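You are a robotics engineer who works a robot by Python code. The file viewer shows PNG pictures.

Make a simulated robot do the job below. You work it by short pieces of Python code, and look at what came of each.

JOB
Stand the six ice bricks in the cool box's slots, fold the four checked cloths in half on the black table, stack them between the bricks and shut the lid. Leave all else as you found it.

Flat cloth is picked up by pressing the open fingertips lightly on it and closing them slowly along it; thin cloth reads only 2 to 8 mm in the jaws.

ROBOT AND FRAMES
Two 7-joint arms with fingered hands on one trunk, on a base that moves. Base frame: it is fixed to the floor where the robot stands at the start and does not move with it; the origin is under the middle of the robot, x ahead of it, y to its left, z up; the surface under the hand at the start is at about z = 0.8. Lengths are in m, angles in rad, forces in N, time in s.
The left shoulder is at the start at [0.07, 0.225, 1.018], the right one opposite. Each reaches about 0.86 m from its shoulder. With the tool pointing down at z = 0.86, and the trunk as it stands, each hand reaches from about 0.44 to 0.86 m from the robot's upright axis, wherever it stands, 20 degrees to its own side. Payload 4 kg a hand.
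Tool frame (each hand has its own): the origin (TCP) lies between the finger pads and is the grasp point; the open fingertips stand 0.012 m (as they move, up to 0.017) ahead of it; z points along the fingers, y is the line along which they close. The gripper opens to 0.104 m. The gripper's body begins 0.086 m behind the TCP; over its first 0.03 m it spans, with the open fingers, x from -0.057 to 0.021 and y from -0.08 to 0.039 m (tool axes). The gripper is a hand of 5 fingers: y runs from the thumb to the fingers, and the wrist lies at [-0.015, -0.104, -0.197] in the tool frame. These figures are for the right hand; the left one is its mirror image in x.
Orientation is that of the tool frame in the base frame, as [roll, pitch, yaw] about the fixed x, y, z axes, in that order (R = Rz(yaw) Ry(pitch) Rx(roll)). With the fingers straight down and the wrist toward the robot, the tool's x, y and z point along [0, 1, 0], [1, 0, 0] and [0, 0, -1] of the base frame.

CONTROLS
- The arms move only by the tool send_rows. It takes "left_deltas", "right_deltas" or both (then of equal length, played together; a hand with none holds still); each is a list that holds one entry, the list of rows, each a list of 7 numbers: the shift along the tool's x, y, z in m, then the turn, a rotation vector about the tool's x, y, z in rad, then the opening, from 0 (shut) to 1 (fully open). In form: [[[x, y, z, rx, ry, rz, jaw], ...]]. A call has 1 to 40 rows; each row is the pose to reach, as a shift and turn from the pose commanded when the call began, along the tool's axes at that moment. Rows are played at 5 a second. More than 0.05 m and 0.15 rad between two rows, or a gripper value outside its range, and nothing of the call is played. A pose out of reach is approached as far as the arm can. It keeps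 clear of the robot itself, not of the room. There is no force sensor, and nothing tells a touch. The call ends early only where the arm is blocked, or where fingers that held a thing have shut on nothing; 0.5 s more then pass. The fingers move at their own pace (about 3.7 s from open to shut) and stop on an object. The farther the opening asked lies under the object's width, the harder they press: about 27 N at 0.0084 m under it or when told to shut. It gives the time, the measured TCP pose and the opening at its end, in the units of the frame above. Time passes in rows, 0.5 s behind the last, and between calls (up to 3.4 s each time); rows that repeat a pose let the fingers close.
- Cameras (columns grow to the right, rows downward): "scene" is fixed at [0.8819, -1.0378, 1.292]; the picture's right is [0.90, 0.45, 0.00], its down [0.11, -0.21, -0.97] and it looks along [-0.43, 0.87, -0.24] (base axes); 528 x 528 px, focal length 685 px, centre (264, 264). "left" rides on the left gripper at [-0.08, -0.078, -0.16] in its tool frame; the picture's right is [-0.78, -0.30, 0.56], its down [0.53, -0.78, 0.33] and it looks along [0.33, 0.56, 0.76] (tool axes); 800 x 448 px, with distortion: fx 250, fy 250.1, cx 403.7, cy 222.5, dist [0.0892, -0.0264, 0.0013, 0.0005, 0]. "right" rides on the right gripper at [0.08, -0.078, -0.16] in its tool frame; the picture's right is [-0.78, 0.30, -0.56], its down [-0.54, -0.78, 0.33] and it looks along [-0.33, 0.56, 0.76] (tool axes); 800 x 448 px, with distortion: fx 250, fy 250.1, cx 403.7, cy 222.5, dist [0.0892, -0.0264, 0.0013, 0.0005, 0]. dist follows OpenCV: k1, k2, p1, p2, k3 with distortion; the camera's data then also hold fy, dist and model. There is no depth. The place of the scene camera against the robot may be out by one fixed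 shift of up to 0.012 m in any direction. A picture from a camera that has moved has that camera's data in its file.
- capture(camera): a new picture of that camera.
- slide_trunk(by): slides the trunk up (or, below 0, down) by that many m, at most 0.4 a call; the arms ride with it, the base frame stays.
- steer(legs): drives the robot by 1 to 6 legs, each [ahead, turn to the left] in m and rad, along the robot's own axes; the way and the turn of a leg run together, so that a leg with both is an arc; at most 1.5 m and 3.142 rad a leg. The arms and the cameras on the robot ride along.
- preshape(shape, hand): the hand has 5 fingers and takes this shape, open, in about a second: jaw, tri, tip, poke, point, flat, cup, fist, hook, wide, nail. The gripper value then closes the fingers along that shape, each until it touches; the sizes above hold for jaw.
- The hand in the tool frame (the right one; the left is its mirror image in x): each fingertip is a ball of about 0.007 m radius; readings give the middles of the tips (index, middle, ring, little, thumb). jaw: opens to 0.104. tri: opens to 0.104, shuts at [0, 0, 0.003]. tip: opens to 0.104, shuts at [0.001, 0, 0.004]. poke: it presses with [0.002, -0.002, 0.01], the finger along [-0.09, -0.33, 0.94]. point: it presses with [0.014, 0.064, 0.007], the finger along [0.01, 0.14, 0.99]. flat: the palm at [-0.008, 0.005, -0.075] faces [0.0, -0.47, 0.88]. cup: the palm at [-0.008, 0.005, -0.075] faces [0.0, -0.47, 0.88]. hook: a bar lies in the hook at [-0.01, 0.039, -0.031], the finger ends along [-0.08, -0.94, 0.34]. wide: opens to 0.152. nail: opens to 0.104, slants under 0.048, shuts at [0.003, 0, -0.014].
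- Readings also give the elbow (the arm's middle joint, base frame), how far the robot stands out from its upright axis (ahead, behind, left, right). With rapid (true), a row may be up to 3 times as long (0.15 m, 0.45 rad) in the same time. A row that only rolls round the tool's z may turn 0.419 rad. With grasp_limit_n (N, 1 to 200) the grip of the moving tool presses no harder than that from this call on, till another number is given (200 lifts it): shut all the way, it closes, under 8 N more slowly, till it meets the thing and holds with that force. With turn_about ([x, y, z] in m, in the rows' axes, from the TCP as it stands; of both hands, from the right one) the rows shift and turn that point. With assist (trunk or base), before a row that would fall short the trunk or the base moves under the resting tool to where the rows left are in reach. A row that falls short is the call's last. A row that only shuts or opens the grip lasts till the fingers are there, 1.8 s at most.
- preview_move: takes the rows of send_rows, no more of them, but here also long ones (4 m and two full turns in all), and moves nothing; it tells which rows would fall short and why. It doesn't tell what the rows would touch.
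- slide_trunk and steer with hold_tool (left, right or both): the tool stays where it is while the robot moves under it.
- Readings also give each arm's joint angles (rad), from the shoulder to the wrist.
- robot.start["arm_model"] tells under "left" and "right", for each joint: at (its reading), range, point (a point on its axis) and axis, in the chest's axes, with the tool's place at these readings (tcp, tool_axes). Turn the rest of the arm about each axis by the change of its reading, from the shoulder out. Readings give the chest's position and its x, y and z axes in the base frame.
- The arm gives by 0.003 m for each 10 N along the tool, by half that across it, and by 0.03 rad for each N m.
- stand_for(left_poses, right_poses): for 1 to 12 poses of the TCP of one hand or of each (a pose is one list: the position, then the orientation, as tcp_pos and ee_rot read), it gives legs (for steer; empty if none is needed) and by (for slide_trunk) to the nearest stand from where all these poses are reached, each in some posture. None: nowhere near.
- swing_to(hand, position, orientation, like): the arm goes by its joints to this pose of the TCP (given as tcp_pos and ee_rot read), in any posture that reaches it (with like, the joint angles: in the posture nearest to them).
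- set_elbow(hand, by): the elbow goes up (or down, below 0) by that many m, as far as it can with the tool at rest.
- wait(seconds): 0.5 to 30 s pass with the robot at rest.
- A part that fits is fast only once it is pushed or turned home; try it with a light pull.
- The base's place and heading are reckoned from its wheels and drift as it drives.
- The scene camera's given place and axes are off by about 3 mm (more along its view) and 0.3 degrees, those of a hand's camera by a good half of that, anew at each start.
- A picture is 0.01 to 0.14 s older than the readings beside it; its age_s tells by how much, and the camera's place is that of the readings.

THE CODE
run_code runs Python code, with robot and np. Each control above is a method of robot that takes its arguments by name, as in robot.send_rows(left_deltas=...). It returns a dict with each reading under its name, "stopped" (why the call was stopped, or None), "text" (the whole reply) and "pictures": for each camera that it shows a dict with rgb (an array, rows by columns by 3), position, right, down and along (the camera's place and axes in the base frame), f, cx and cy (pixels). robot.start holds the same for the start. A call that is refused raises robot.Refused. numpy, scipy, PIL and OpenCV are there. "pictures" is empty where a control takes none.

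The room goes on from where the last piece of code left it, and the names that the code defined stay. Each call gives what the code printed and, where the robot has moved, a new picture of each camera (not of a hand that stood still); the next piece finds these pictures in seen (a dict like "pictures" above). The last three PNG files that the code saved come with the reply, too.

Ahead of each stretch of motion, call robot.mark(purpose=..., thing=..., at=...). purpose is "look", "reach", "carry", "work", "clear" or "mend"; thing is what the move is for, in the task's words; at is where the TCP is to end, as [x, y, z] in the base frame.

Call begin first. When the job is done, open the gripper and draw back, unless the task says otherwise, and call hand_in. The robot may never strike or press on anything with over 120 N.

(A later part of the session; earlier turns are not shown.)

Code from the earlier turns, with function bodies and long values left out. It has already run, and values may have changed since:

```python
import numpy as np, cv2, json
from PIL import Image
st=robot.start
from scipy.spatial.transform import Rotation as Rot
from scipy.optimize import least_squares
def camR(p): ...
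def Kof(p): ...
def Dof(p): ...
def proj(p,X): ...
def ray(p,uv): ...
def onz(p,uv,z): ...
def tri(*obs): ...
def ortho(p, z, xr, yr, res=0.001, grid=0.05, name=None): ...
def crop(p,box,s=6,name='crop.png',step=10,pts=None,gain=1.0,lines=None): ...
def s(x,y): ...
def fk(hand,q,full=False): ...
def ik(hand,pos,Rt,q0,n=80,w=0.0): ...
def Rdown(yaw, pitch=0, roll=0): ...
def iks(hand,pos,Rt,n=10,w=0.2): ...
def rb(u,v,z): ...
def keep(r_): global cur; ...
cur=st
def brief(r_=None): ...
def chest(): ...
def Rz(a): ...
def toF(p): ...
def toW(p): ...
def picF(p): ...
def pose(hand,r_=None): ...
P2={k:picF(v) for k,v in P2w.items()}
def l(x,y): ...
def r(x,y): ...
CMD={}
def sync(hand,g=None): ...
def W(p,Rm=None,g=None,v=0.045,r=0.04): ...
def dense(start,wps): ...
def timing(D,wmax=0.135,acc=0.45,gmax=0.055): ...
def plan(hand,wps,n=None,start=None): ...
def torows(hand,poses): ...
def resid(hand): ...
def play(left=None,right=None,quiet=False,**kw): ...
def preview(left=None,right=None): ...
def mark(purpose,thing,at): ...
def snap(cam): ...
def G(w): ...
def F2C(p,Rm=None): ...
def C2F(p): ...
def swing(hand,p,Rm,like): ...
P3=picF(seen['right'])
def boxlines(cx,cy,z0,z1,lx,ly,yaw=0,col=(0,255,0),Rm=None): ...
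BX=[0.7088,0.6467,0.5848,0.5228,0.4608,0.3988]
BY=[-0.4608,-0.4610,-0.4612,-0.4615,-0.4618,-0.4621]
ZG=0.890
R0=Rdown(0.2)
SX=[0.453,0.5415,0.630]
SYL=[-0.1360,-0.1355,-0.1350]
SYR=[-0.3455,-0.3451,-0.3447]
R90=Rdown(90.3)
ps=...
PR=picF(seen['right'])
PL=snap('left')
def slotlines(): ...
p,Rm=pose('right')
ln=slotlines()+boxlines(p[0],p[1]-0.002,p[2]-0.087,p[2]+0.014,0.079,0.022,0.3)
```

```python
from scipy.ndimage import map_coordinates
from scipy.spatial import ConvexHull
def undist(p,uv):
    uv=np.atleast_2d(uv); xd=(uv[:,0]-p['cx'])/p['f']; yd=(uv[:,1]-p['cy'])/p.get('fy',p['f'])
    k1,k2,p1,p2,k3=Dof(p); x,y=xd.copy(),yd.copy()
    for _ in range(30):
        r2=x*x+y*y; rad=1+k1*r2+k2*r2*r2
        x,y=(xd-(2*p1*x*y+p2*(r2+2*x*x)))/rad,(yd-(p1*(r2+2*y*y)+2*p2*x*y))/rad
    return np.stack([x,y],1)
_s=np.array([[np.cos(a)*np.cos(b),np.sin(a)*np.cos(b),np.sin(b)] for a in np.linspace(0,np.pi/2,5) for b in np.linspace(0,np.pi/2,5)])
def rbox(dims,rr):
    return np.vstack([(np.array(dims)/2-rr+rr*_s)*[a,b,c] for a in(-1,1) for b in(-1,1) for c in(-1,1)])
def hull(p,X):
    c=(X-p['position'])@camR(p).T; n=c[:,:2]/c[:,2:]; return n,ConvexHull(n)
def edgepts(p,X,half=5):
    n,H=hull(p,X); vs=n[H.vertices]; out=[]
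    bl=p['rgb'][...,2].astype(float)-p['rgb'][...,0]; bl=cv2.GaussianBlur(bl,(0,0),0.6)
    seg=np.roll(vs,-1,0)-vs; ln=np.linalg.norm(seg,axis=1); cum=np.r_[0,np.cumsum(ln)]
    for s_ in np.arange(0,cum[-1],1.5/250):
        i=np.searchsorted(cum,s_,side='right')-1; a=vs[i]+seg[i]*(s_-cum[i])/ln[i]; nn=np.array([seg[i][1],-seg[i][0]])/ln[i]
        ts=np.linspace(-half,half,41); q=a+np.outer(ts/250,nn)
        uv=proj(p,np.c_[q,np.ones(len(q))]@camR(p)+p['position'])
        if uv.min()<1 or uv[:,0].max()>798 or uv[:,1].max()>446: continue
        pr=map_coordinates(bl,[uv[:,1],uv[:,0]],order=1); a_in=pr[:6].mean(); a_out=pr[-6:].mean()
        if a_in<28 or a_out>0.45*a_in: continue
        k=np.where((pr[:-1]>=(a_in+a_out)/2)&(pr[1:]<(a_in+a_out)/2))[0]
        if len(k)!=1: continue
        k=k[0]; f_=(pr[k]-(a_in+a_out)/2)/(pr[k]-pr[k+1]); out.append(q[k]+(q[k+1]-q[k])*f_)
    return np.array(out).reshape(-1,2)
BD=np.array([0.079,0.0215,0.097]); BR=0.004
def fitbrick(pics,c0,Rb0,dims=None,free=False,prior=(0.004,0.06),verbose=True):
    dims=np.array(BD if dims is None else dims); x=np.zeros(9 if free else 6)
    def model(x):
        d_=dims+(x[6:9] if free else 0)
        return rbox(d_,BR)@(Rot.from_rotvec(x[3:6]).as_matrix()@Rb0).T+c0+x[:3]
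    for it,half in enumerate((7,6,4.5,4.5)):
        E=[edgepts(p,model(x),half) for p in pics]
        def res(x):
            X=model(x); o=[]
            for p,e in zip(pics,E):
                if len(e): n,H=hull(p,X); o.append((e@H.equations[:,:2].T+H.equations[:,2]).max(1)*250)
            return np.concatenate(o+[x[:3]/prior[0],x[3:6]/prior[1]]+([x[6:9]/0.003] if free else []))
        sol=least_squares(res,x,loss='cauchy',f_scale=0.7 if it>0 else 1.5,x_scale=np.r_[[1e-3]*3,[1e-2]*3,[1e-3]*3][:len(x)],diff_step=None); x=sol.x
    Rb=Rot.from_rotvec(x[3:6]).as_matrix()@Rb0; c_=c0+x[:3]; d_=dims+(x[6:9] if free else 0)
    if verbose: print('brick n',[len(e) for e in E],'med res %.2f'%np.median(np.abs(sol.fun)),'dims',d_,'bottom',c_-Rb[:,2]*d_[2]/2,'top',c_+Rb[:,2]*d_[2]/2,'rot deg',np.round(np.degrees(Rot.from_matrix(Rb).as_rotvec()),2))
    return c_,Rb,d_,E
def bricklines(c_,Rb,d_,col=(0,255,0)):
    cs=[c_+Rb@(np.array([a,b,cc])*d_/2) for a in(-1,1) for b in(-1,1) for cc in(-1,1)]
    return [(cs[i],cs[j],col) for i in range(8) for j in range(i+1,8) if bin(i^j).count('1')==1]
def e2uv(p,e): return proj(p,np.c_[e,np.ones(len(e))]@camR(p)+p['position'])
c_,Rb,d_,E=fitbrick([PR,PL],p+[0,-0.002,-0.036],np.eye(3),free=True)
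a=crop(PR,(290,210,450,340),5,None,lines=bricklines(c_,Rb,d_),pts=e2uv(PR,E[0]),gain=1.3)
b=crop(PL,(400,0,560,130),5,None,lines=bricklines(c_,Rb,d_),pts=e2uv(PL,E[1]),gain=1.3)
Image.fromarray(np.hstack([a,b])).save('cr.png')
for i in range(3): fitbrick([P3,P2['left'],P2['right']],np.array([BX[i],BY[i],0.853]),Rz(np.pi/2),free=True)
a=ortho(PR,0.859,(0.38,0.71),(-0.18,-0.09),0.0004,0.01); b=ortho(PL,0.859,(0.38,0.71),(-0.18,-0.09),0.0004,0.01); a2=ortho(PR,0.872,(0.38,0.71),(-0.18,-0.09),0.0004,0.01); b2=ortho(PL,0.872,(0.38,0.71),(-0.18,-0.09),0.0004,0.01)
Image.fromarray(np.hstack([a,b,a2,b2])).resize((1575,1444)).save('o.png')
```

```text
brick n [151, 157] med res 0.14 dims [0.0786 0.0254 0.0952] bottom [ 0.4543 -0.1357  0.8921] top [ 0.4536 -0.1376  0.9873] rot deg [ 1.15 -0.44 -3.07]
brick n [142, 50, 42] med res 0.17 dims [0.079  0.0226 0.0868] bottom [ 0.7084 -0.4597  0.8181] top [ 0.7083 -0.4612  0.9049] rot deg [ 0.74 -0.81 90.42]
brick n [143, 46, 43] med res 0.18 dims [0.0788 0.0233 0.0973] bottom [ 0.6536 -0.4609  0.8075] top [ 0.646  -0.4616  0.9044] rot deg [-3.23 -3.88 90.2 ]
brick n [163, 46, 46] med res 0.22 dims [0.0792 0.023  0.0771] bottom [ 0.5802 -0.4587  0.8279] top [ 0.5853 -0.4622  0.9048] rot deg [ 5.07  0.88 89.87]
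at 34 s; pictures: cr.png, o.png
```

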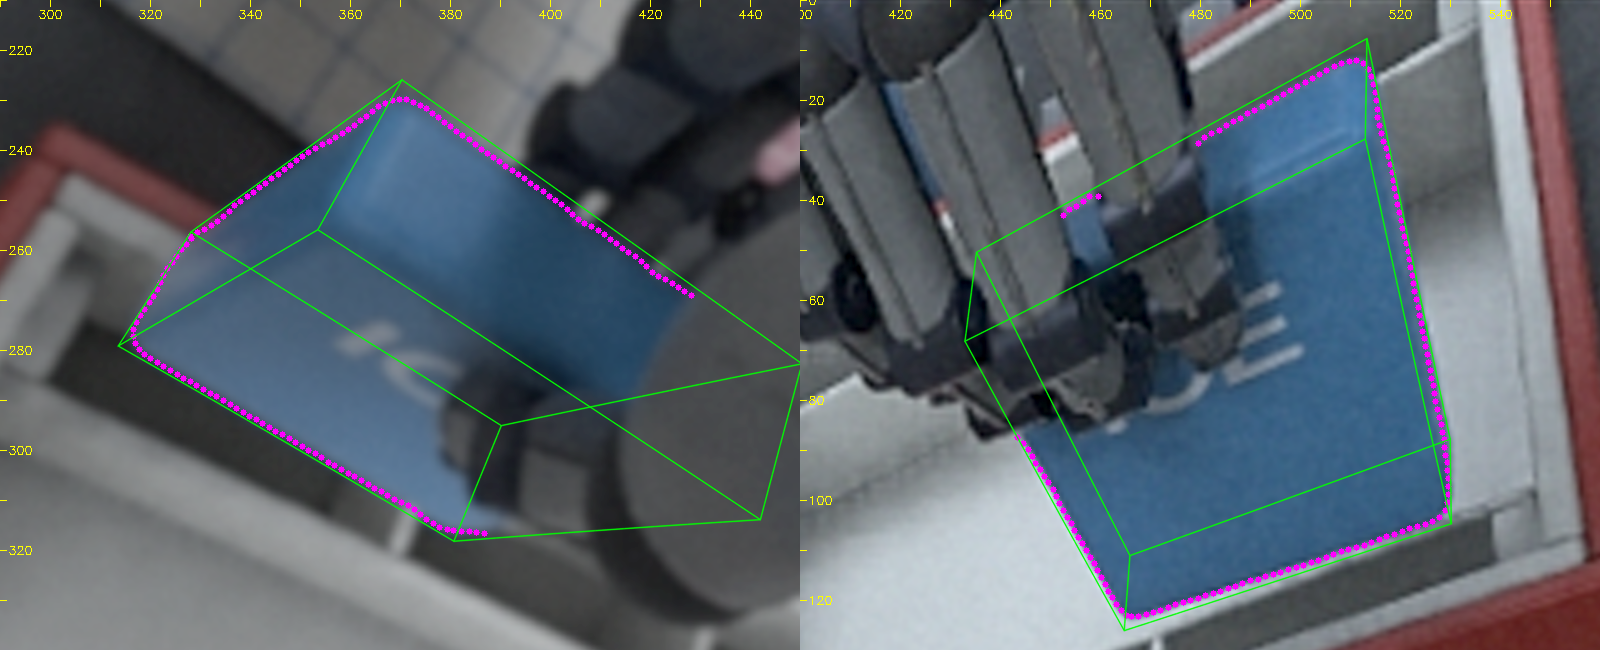

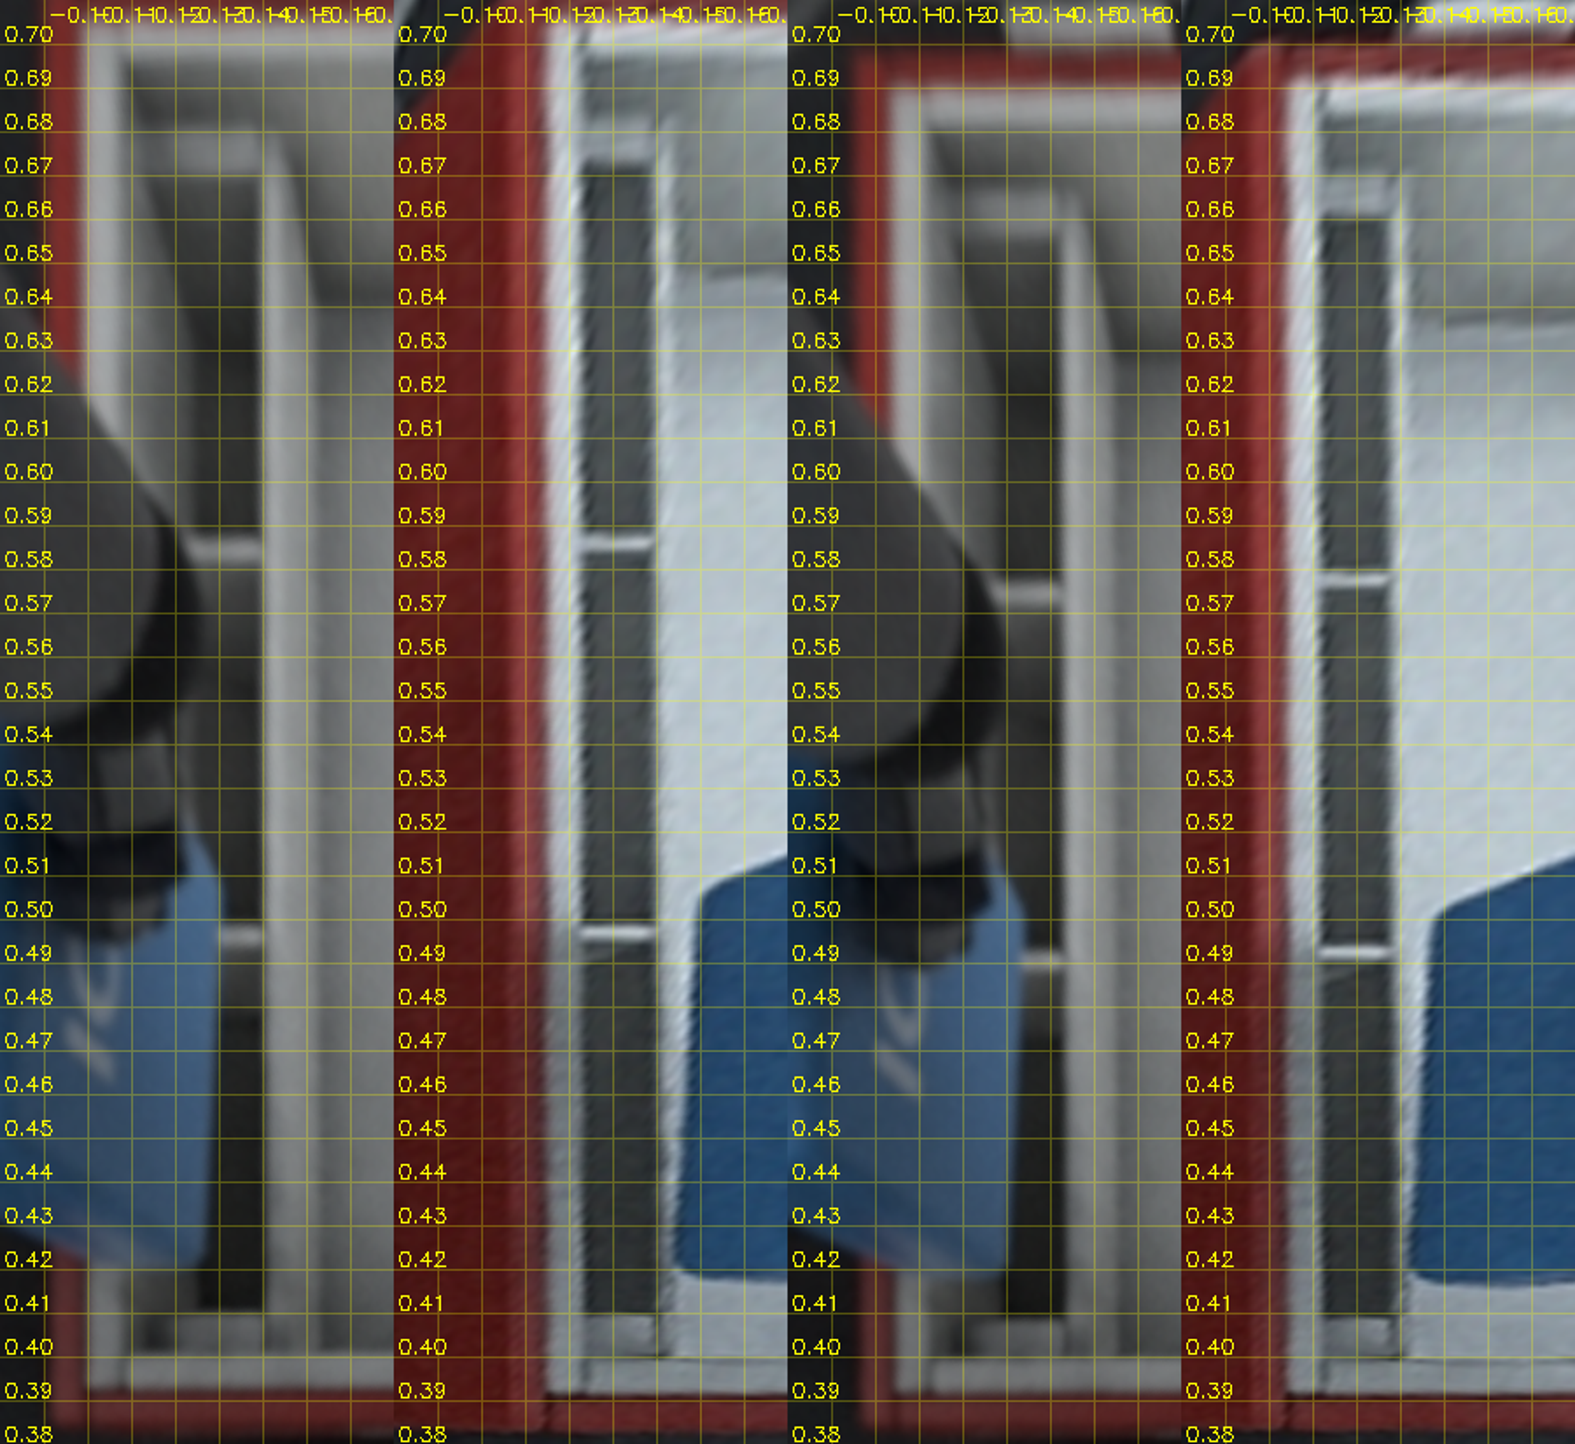

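```python
SX=[0.4526,0.541,0.629]; SYL=[-0.1361,-0.1360,-0.1358]
BD=np.array([0.0788,0.023,0.0965])
c_,Rb,d_,E=fitbrick([PR,PL],c_,Rb)
def handfor(c_,Rb,target_bottom,yaw=0.15):
    # commanded hand pose that puts the held brick upright with its bottom centre at target_bottom
    p0,R0_,_=CMD['right']; dR=Rz(np.radians(yaw))@Rb.T; bot=c_-Rb[:,2]*BD[2]/2
    return np.array(target_bottom)+dR@(p0-bot), dR@R0_
h1,Rh=handfor(c_,Rb,[SX[0],SYL[0],0.880]); h2,_=handfor(c_,Rb,[SX[0],SYL[0],0.8125])
print(h1,h2)
ps=plan('right',[W(h1,Rh,v=0.008,r=0),W(h1-[0,0,0.03],v=0.012,r=0),W(h2,v=0.018)])
play(right=ps)
PR=snap('right'); PL=snap('left'); print(cur['right_fingertips'])
p,Rm=pose('right')
c2,Rb2,_,E=fitbrick([PR,PL],np.array([SX[0],SYL[0],0.8125+BD[2]/2]),np.eye(3))
a=crop(PR,(250,180,450,350),4,None,lines=bricklines(c2,Rb2,BD),gain=1.3)
b=crop(PL,(400,20,600,190),4,None,lines=bricklines(c2,Rb2,BD),gain=1.3)
Image.fromarray(np.hstack([a,b])).save('cr.png')
```

```text
brick n [150, 156] med res 0.31 dims [0.0788 0.023  0.0965] bottom [ 0.4544 -0.1365  0.8914] top [ 0.4535 -0.1367  0.9879] rot deg [ 0.08 -0.51 -2.98]
[ 0.4518 -0.1335  0.9636] [ 0.4518 -0.1335  0.8961]
right 7 rows; at [ 0.452  -0.1332  0.8984] resid [0.1 0.3 2.3] [ 0.28 -0.26 -0.17] open 0.0144 q [ 0.81  0.79 -0.74  1.91  1.59 -1.46 -0.73] elbow [ 0.27 -0.44  0.99] t 36.0
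[[0.0053, 0.0133, 0.0046], [-0.011, 0.015, 0.0039], [-0.0269, 0.013, 0.0007], [-0.0432, 0.0113, -0.0117], [-0.0006, -0.0183, 0.003]]
brick n [67, 51] med res 0.15 dims [0.0788 0.023  0.0965] bottom [ 0.4531 -0.1348  0.8159] top [ 0.453  -0.1358  0.9124] rot deg [ 0.61 -0.03 -0.33]
at 36 s; pictures: scene, right, cr.png
```

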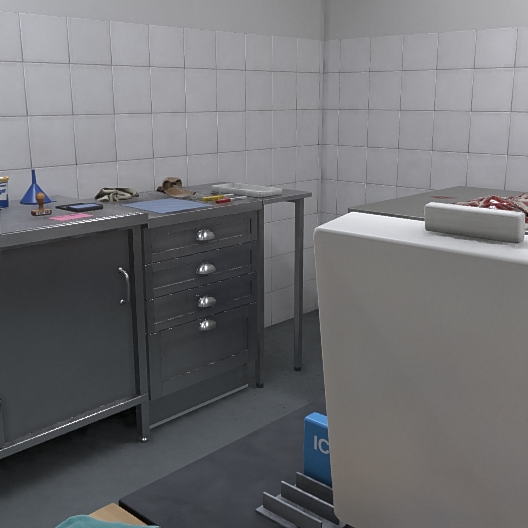

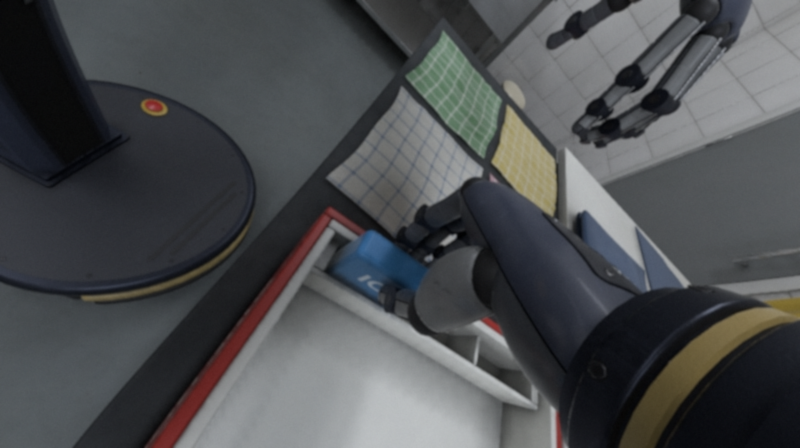

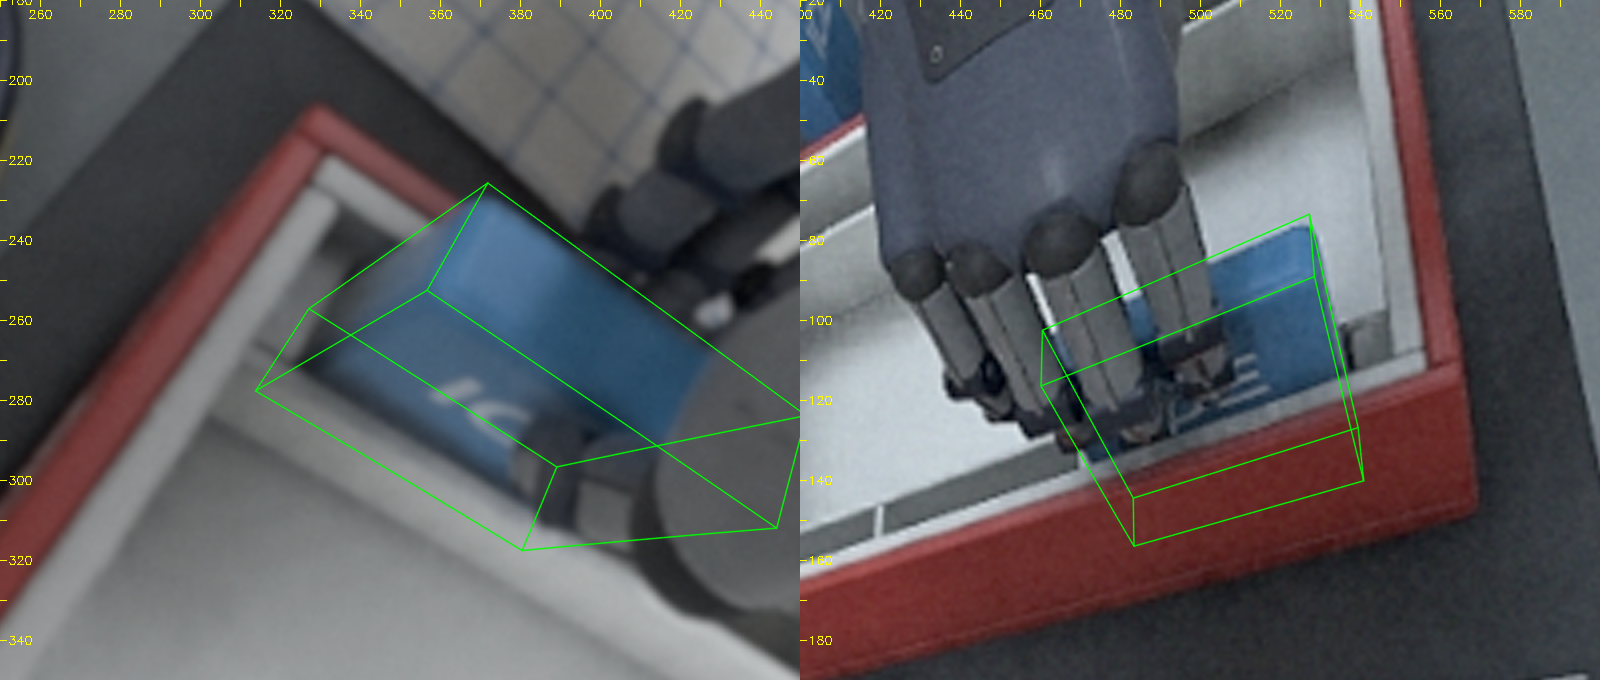

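```python
R93=Rdown(93.0); GO=G(0.039)
def release_and_fetch(i):
    p0,R0_,_=CMD['right']
    mark('clear','ice brick',p0+[0,0,0.05])
    play(right=[(p0+[0,0,0.001],R0_,GO)],quiet=True)
    p0=CMD['right'][0]
    mark('reach','ice brick',[BX[i],BY[i],ZG])
    up=p0+[0,0,0.062]; tgt=np.array([BX[i],BY[i],0.952])
    w=[W(up,r=0.025,v=0.035)]
    if max(p0[0],BX[i])>0.6: w.append(W([min((p0[0]+BX[i])/2,0.585),(p0[1]+BY[i])/2,0.965],Rdown(45),r=0.06))
    w+=[W(tgt,R0,r=0.02),W([BX[i],BY[i],ZG],v=0.02)]
    ps=plan('right',w); r_=play(right=ps)
    assert np.abs(resid('right')[0]).max()<2.5 and not r_['stopped']
    play(right=[(ps[-1][0],R0,0.0)],grasp_limit_n=15,quiet=True)
    print('grip',cur['right_gripper_width'],cur['right_fingertips'])
    assert 0.011<cur['right_gripper_width']<0.024
def carry(i,sx,sy):
    mark('carry','ice brick',[sx,sy,0.898])
    hov=np.array([sx-0.0008,sy+0.0026,0.972])
    w=[W([BX[i],BY[i],0.925],v=0.025,r=0),W([BX[i],BY[i],1.012],r=0.02)]
    if max(sx,BX[i])>0.6: w.append(W([min((sx+BX[i])/2,0.585),(sy+BY[i])/2,1.015],Rdown(46),r=0.06))
    w+=[W([hov[0],hov[1],1.012],R93,r=0.015),W(hov,v=0.03)]
    r_=play(right=plan('right',w))
    return look_brick()
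def look_brick():
    global PR,PL
    PR=snap('right'); PL=snap('left'); p,Rm=pose('right')
    c_,Rb,d_,E=fitbrick([PR,PL],p+[0.0008,-0.0026,-0.0345],np.eye(3))
    uv=proj(PL,c_)[0].astype(int)
    a=crop(PR,(280,200,460,350),4,None,lines=bricklines(c_,Rb,d_)+slotlines(),gain=1.3)
    b=crop(PL,(uv[0]-90,uv[1]-65,uv[0]+90,uv[1]+85),4,None,lines=bricklines(c_,Rb,d_)+slotlines(),gain=1.3)
    Image.fromarray(np.hstack([a,b])).save('cr.png')
    return c_,Rb
def insert(c_,Rb,sx,sy):
    h1,Rh=handfor(c_,Rb,[sx,sy,0.878]); h2,_=handfor(c_,Rb,[sx,sy,0.8148])
    print('insert',h1-CMD['right'][0],h2)
    play(right=plan('right',[W(h1,Rh,v=0.008,r=0),W(h1-[0,0,0.03],v=0.012,r=0),W(h2,v=0.018)]))
    a,b=snap('right'),snap('left')
    c2,Rb2,_,E=fitbrick([a,b],np.array([sx,sy,0.8158+BD[2]/2]),np.eye(3))
    assert abs(c2[2]+BD[2]/2-0.9124)<0.003 and np.abs(resid('right')[0]).max()<3.5
release_and_fetch(1)
c_,Rb=carry(1,SX[1],SYL[1])
```

```text
right 19 rows; at [ 0.6466 -0.4608  0.8894] resid [-0.1  0.2 -0.6] [0.29 0.02 0.08] open 0.038 q [ 0.85  0.99 -0.6   1.29  1.06 -1.13  0.1 ] elbow [ 0.24 -0.49  1.03] t 41.6
grip 0.0172 [[0.0055, 0.0143, 0.004], [-0.0111, 0.0141, 0.0046], [-0.0272, 0.013, 0.0018], [-0.042, 0.0122, -0.0121], [0.0009, -0.0192, 0.003]]
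right 19 rows; at [ 0.5406 -0.1332  0.9715] resid [ 0.4  0.2 -0.5] [ 0.01  0.17 -0.19] open 0.0152 q [ 1.08  0.6  -0.71  1.54  1.61 -1.66 -0.8 ] elbow [ 0.33 -0.39  1.03] t 47.4
brick n [151, 121] med res 0.27 dims [0.0788 0.023  0.0965] bottom [ 0.5419 -0.1346  0.8887] top [ 0.5413 -0.1351  0.9852] rot deg [ 0.26 -0.39 -2.18]
at 47 s; pictures: scene, right, cr.png
```

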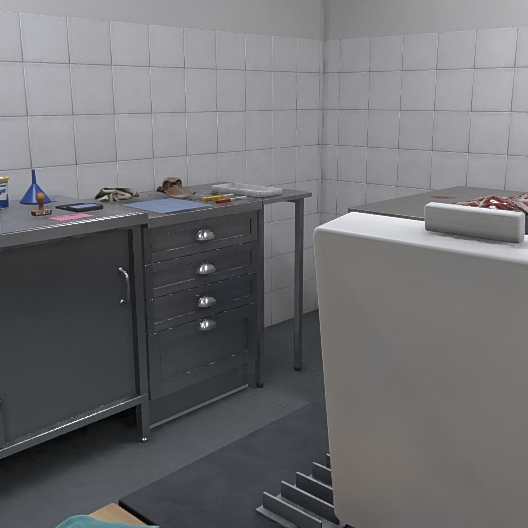

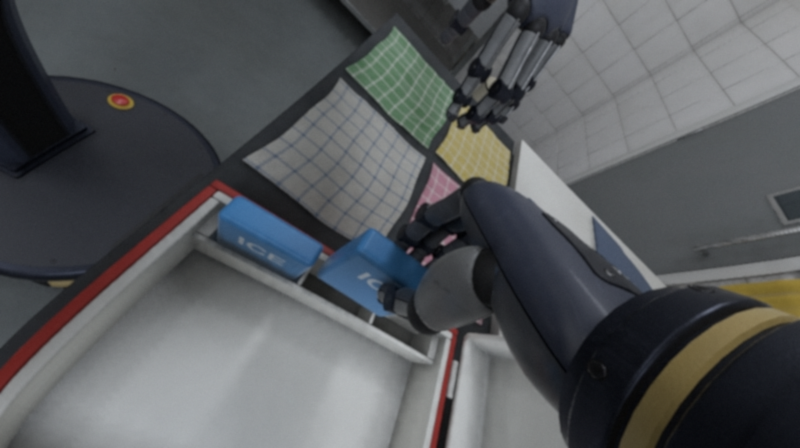

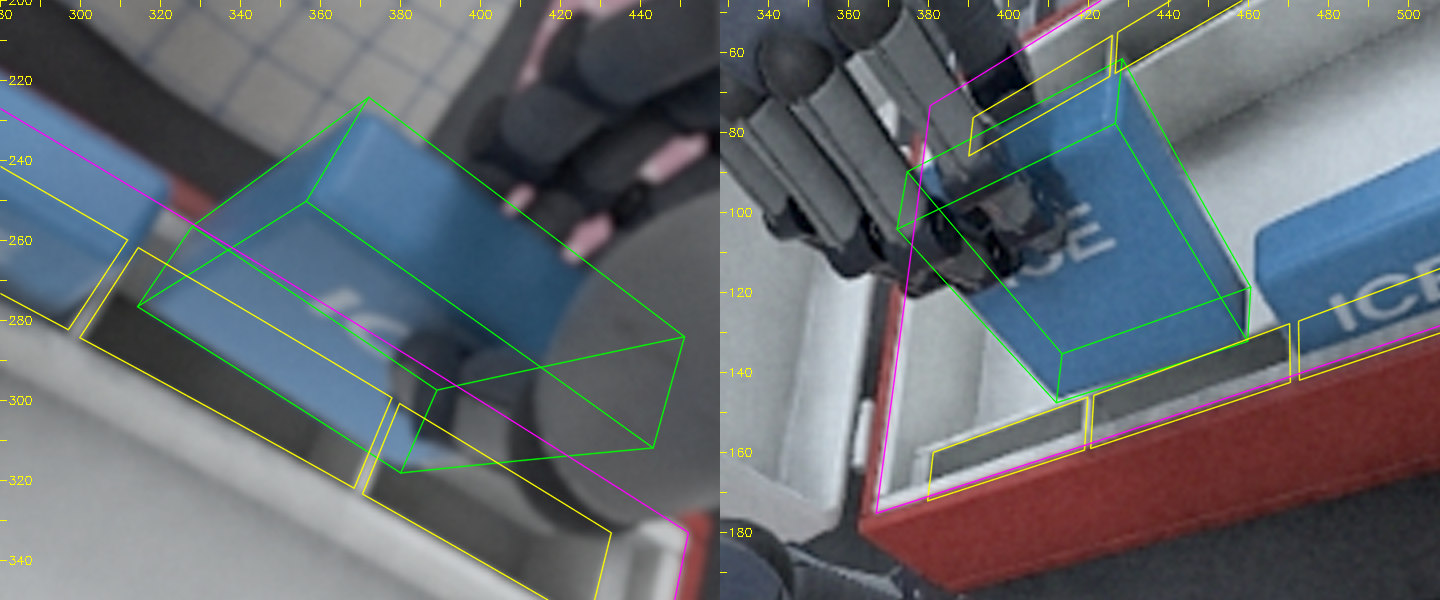

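```python
insert(c_,Rb,SX[1],SYL[1])
R93=Rdown(94.3)
release_and_fetch(2)
c_,Rb=carry(2,SX[2],SYL[2])
```

```text
insert [-0.0004 -0.0011 -0.0107] [ 0.5398 -0.1345  0.8981]
right 7 rows; at [ 0.5405 -0.1346  0.8989] resid [ 0.7 -0.2  0.8] [ 0.    0.22 -0.34] open 0.0148 q [ 0.96  0.61 -0.76  1.51  1.57 -1.57 -0.94] elbow [ 0.32 -0.39  1.  ] t 49.1
brick n [83, 26] med res 0.21 dims [0.0788 0.023  0.0965] bottom [ 0.5421 -0.1666  0.8218] top [ 0.5422 -0.1327  0.9122] rot deg [-20.55  -0.04  -0.6 ]
right 19 rows; at [ 0.5849 -0.4614  0.8899] resid [ 0.1 -0.2 -0.1] [-0.12  0.21 -0.1 ] open 0.0392 q [ 0.63  1.17 -0.51  1.56  1.11 -1.09  0.23] elbow [ 0.18 -0.52  1.05] t 54.7
grip 0.016 [[0.0062, 0.0137, 0.0052], [-0.0115, 0.0134, 0.0037], [-0.0273, 0.013, 0.0021], [-0.0424, 0.0104, -0.0116], [0.0008, -0.0186, 0.003]]
right 19 rows; at [ 0.6279 -0.1332  0.9713] resid [-0.3 -0.  -0.7] [-0.04  0.23 -0.17] open 0.016 q [ 1.25  0.4  -0.74  1.03  1.52 -1.7  -1.09] elbow [ 0.38 -0.33  1.06] t 60.6
brick n [149, 100] med res 0.22 dims [0.0788 0.023  0.0965] bottom [ 0.6291 -0.135   0.8881] top [ 0.6282 -0.1359  0.9846] rot deg [ 0.53 -0.5   1.12]
at 61 s; pictures: scene, right, cr.png
```

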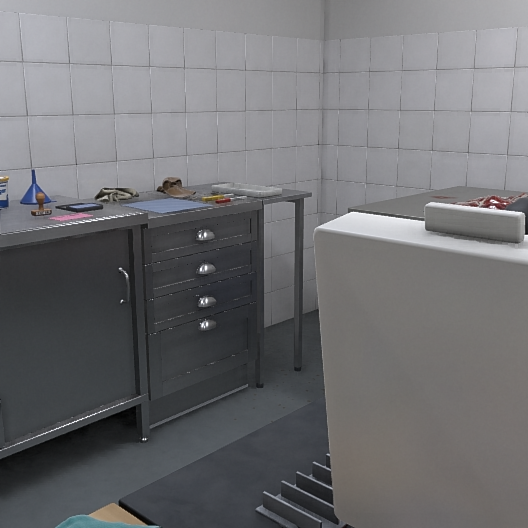

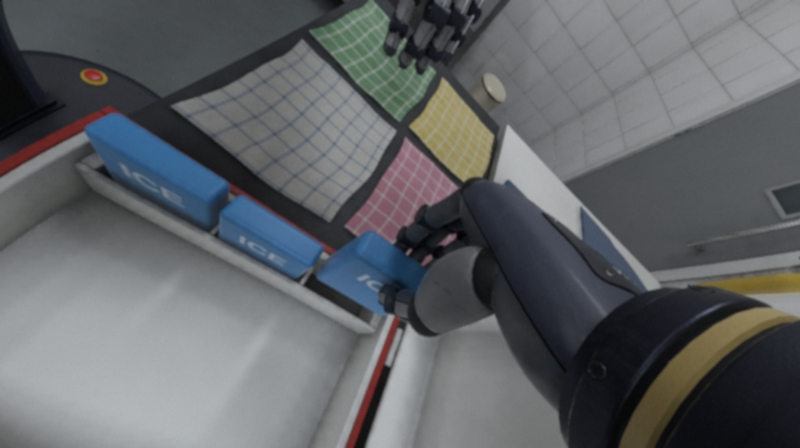

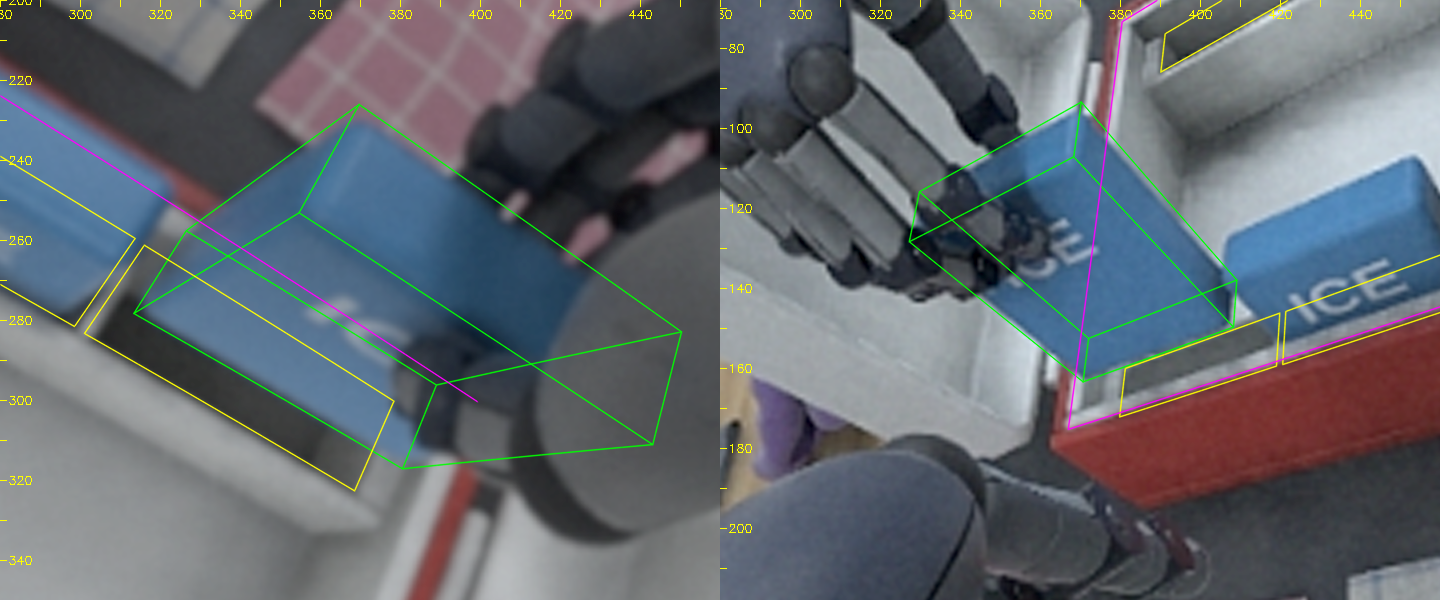

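```python
def insert(c_,Rb,sx,sy):
    h1,Rh=handfor(c_,Rb,[sx,sy,0.878]); h2,_=handfor(c_,Rb,[sx,sy,0.8148])
    print('insert',h1-CMD['right'][0],h2)
    play(right=plan('right',[W(h1,Rh,v=0.008,r=0),W(h1-[0,0,0.03],v=0.012,r=0),W(h2,v=0.018)]))
    a,b=snap('right'),snap('left')
    c2,Rb2,_,E=fitbrick([a,b],np.array([sx,sy,0.8158+BD[2]/2]),np.eye(3),prior=(0.002,0.004))
    assert abs(c2[2]+BD[2]/2-0.9124)<0.003 and np.abs(resid('right')[0]).max()<3.5
insert(c_,Rb,SX[2],SYL[2])
R93=Rdown(93.6); SYR=[-0.3445,-0.3444,-0.3443]
release_and_fetch(3)
c_,Rb=carry(3,SX[0],SYR[0])
def slotview(xr=(0.38,0.71),yr=(-0.385,-0.305)):
    ims=[ortho(P_,z,xr,yr,0.00025,0.01) for z in(0.859,0.872) for P_ in(PR,PL)]
    Image.fromarray(np.hstack(ims)).save('o.png')
slotview()
```

```text
insert [ 0.0007 -0.0001 -0.0101] [ 0.6289 -0.1333  0.8987]
right 7 rows; at [ 0.6295 -0.1333  0.8994] resid [ 0.6 -0.1  0.7] [0.17 0.11 0.29] open 0.016 q [ 1.14  0.39 -0.75  1.    1.48 -1.61 -1.17] elbow [ 0.36 -0.33  1.03] t 62.4
brick n [61, 22] med res 0.13 dims [0.0788 0.023  0.0965] bottom [ 0.6307 -0.1358  0.8161] top [ 0.6307 -0.1358  0.9126] rot deg [-0.01 -0.05  0.04]
right 19 rows; at [ 0.522  -0.4615  0.8894] resid [-0.8 -0.  -0.6] [ 0.23 -0.09 -0.1 ] open 0.0392 q [ 0.34  1.45 -0.43  1.79  1.22 -0.89  0.38] elbow [ 0.12 -0.55  1.11] t 67.4
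grip 0.0184 [[0.0052, 0.0163, 0.0027], [-0.0111, 0.0162, 0.0043], [-0.0273, 0.0161, 0.0001], [-0.0427, 0.0137, -0.0117], [0.0017, -0.0163, 0.003]]
right 19 rows; at [ 0.4518 -0.3426  0.9714] resid [ 0.  -0.7 -0.6] [-0.09 -0.01  0.01] open 0.0168 q [ 0.74  1.13 -0.39  1.68  1.9  -1.76 -1.13] elbow [ 0.19 -0.52  1.05] t 73.3
brick n [153, 28] med res 0.14 dims [0.0788 0.023  0.0965] bottom [ 0.4514 -0.3426  0.888 ] top [ 0.4516 -0.3426  0.9845] rot deg [-0.01  0.14 -1.57]
at 73 s; pictures: scene, right, cr.png, o.png
```

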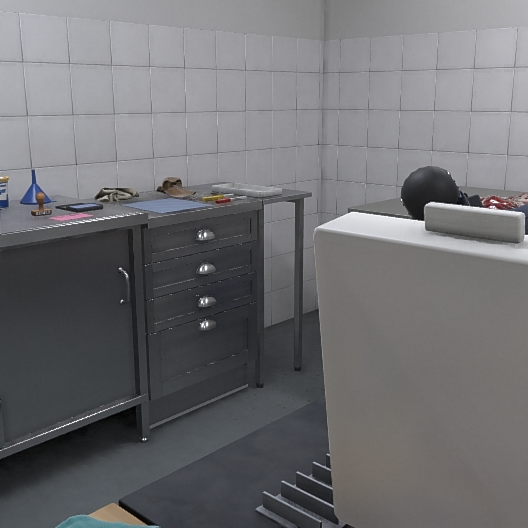

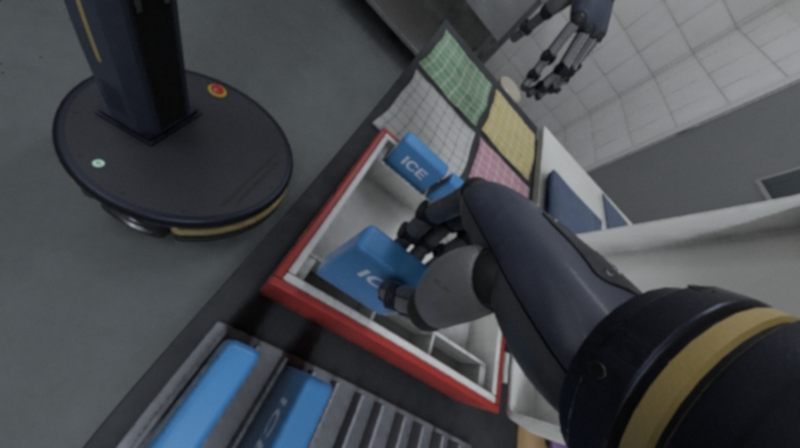

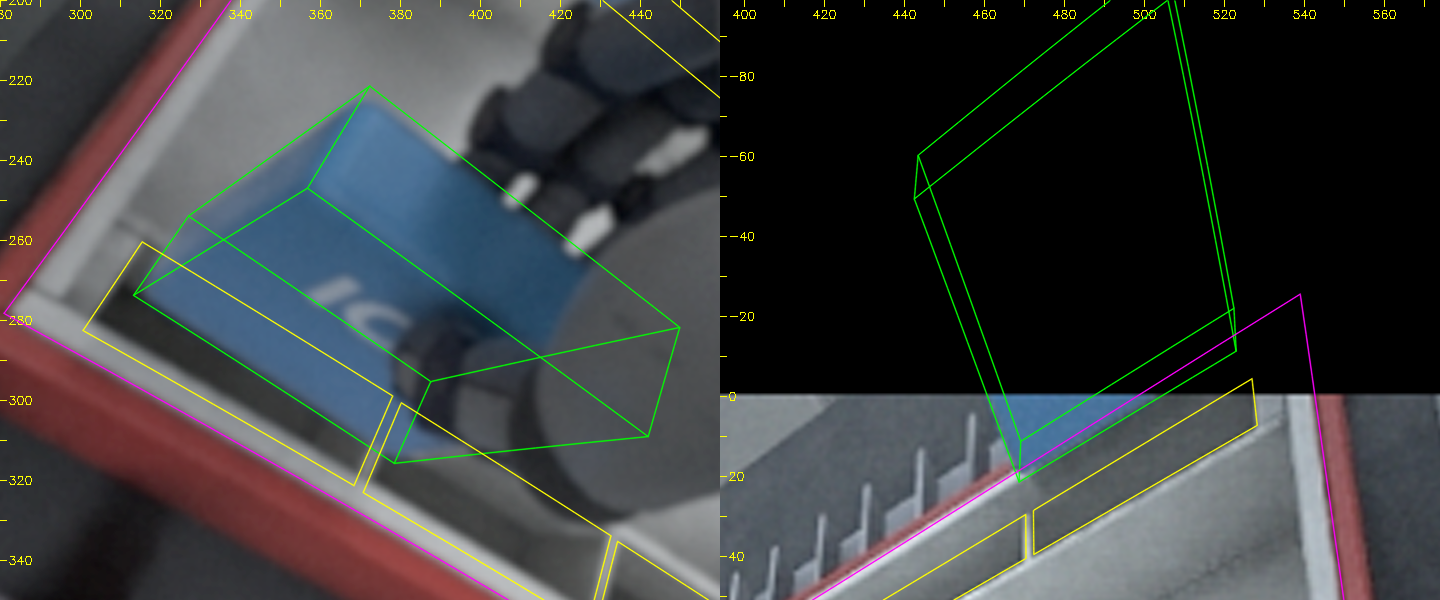

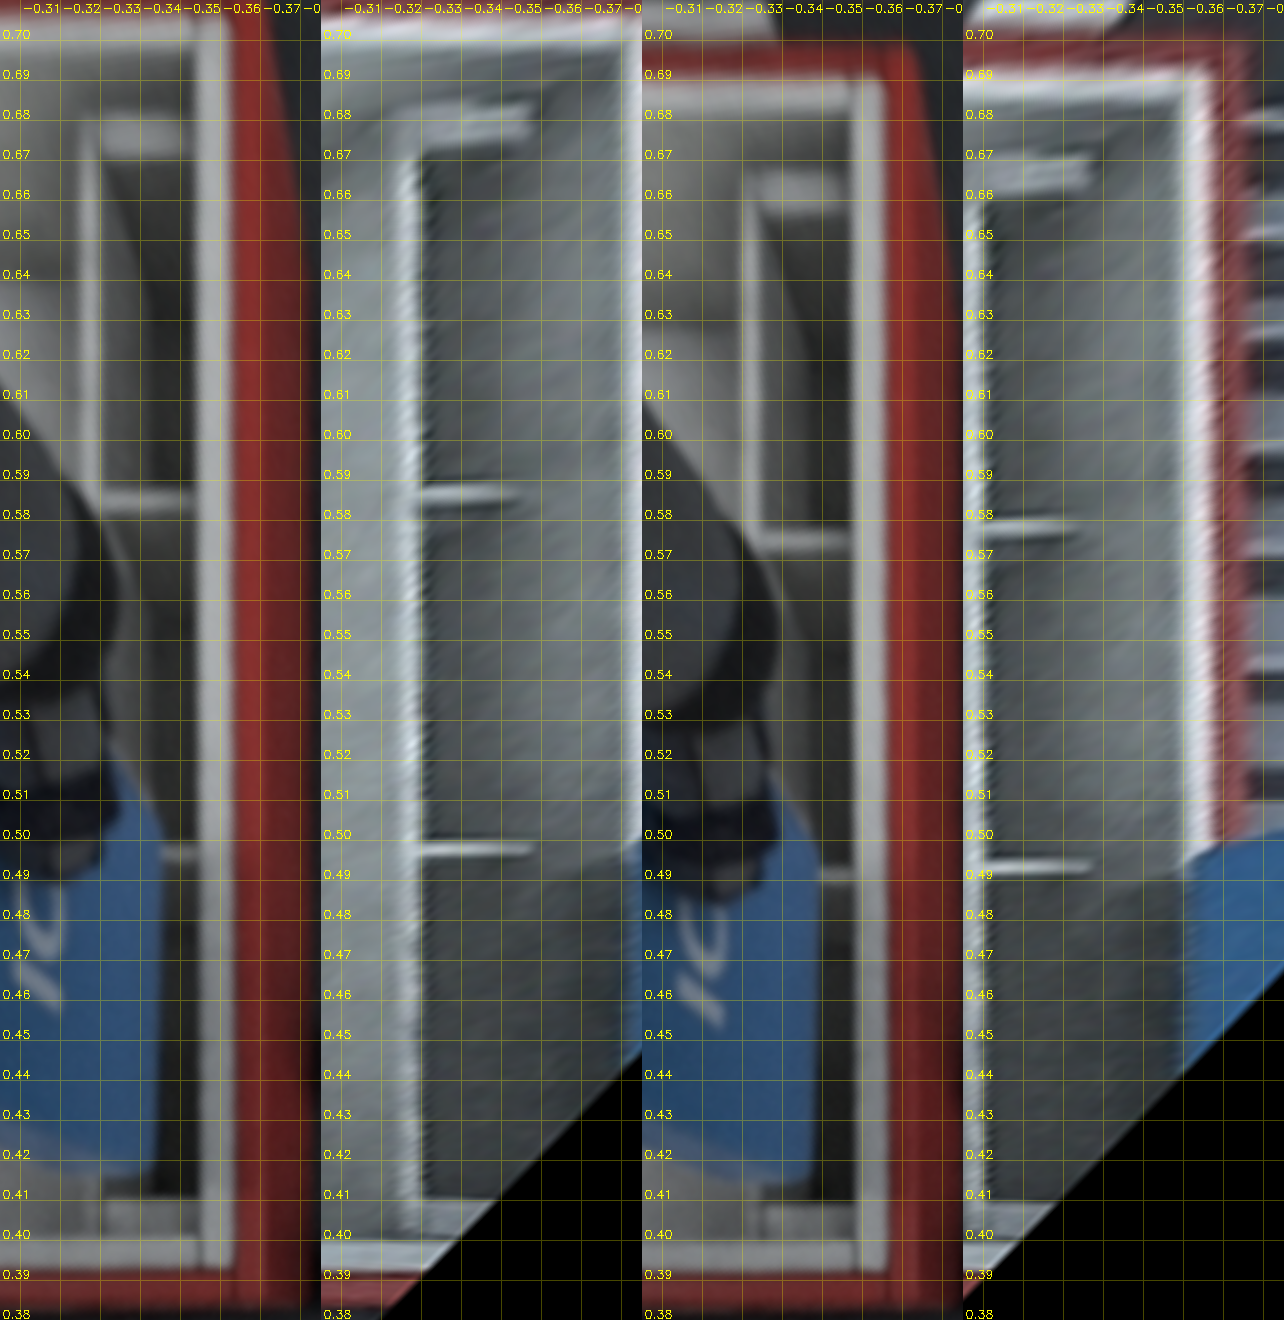

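```python
SYR=[-0.3443,-0.3440,-0.3437]
insert(c_,Rb,SX[0],SYR[0])
R93=Rdown(94.3)
release_and_fetch(4)
c_,Rb=carry(4,SX[1],SYR[1]-0.001)
```

```text
insert [ 0.001  -0.0017 -0.01  ] [ 0.4528 -0.3436  0.8988]
right 7 rows; at [ 0.4528 -0.3436  0.8992] resid [ 0.1 -0.1  0.4] [-0.02  0.03  0.01] open 0.0168 q [ 0.58  1.11 -0.4   1.66  1.83 -1.65 -1.28] elbow [ 0.18 -0.51  1.03] t 74.9
brick n [73, 18] med res 0.20 dims [0.0788 0.023  0.0965] bottom [ 0.4527 -0.3437  0.8157] top [ 0.4528 -0.3437  0.9122] rot deg [0.02 0.05 0.02]
right 19 rows; at [ 0.461  -0.462   0.8898] resid [ 0.2 -0.2 -0.2] [ 0.   -0.09  0.08] open 0.0396 q [-0.48  2.44 -0.51  1.98  1.96  0.2   0.37] elbow [ 0.21 -0.44  1.36] t 80.6
grip 0.0184 [[0.0049, 0.0151, 0.0037], [-0.0116, 0.0154, 0.0036], [-0.0272, 0.0142, 0.0006], [-0.0425, 0.0118, -0.012], [0.0003, -0.0191, 0.0036]]
right 19 rows; at [ 0.5397 -0.3424  0.9714] resid [-0.5 -0.  -0.6] [-0.09 -0.01  0.11] open 0.0176 q [-1.    2.2   0.69  1.29  2.68 -1.3  -1.67] elbow [ 0.26 -0.48  1.25] t 86.7
brick n [150, 66] med res 0.13 dims [0.0788 0.023  0.0965] bottom [ 0.5413 -0.3448  0.8881] top [ 0.5402 -0.3449  0.9846] rot deg [ 0.03 -0.67 -0.2 ]
at 87 s; pictures: scene, right, cr.png
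```

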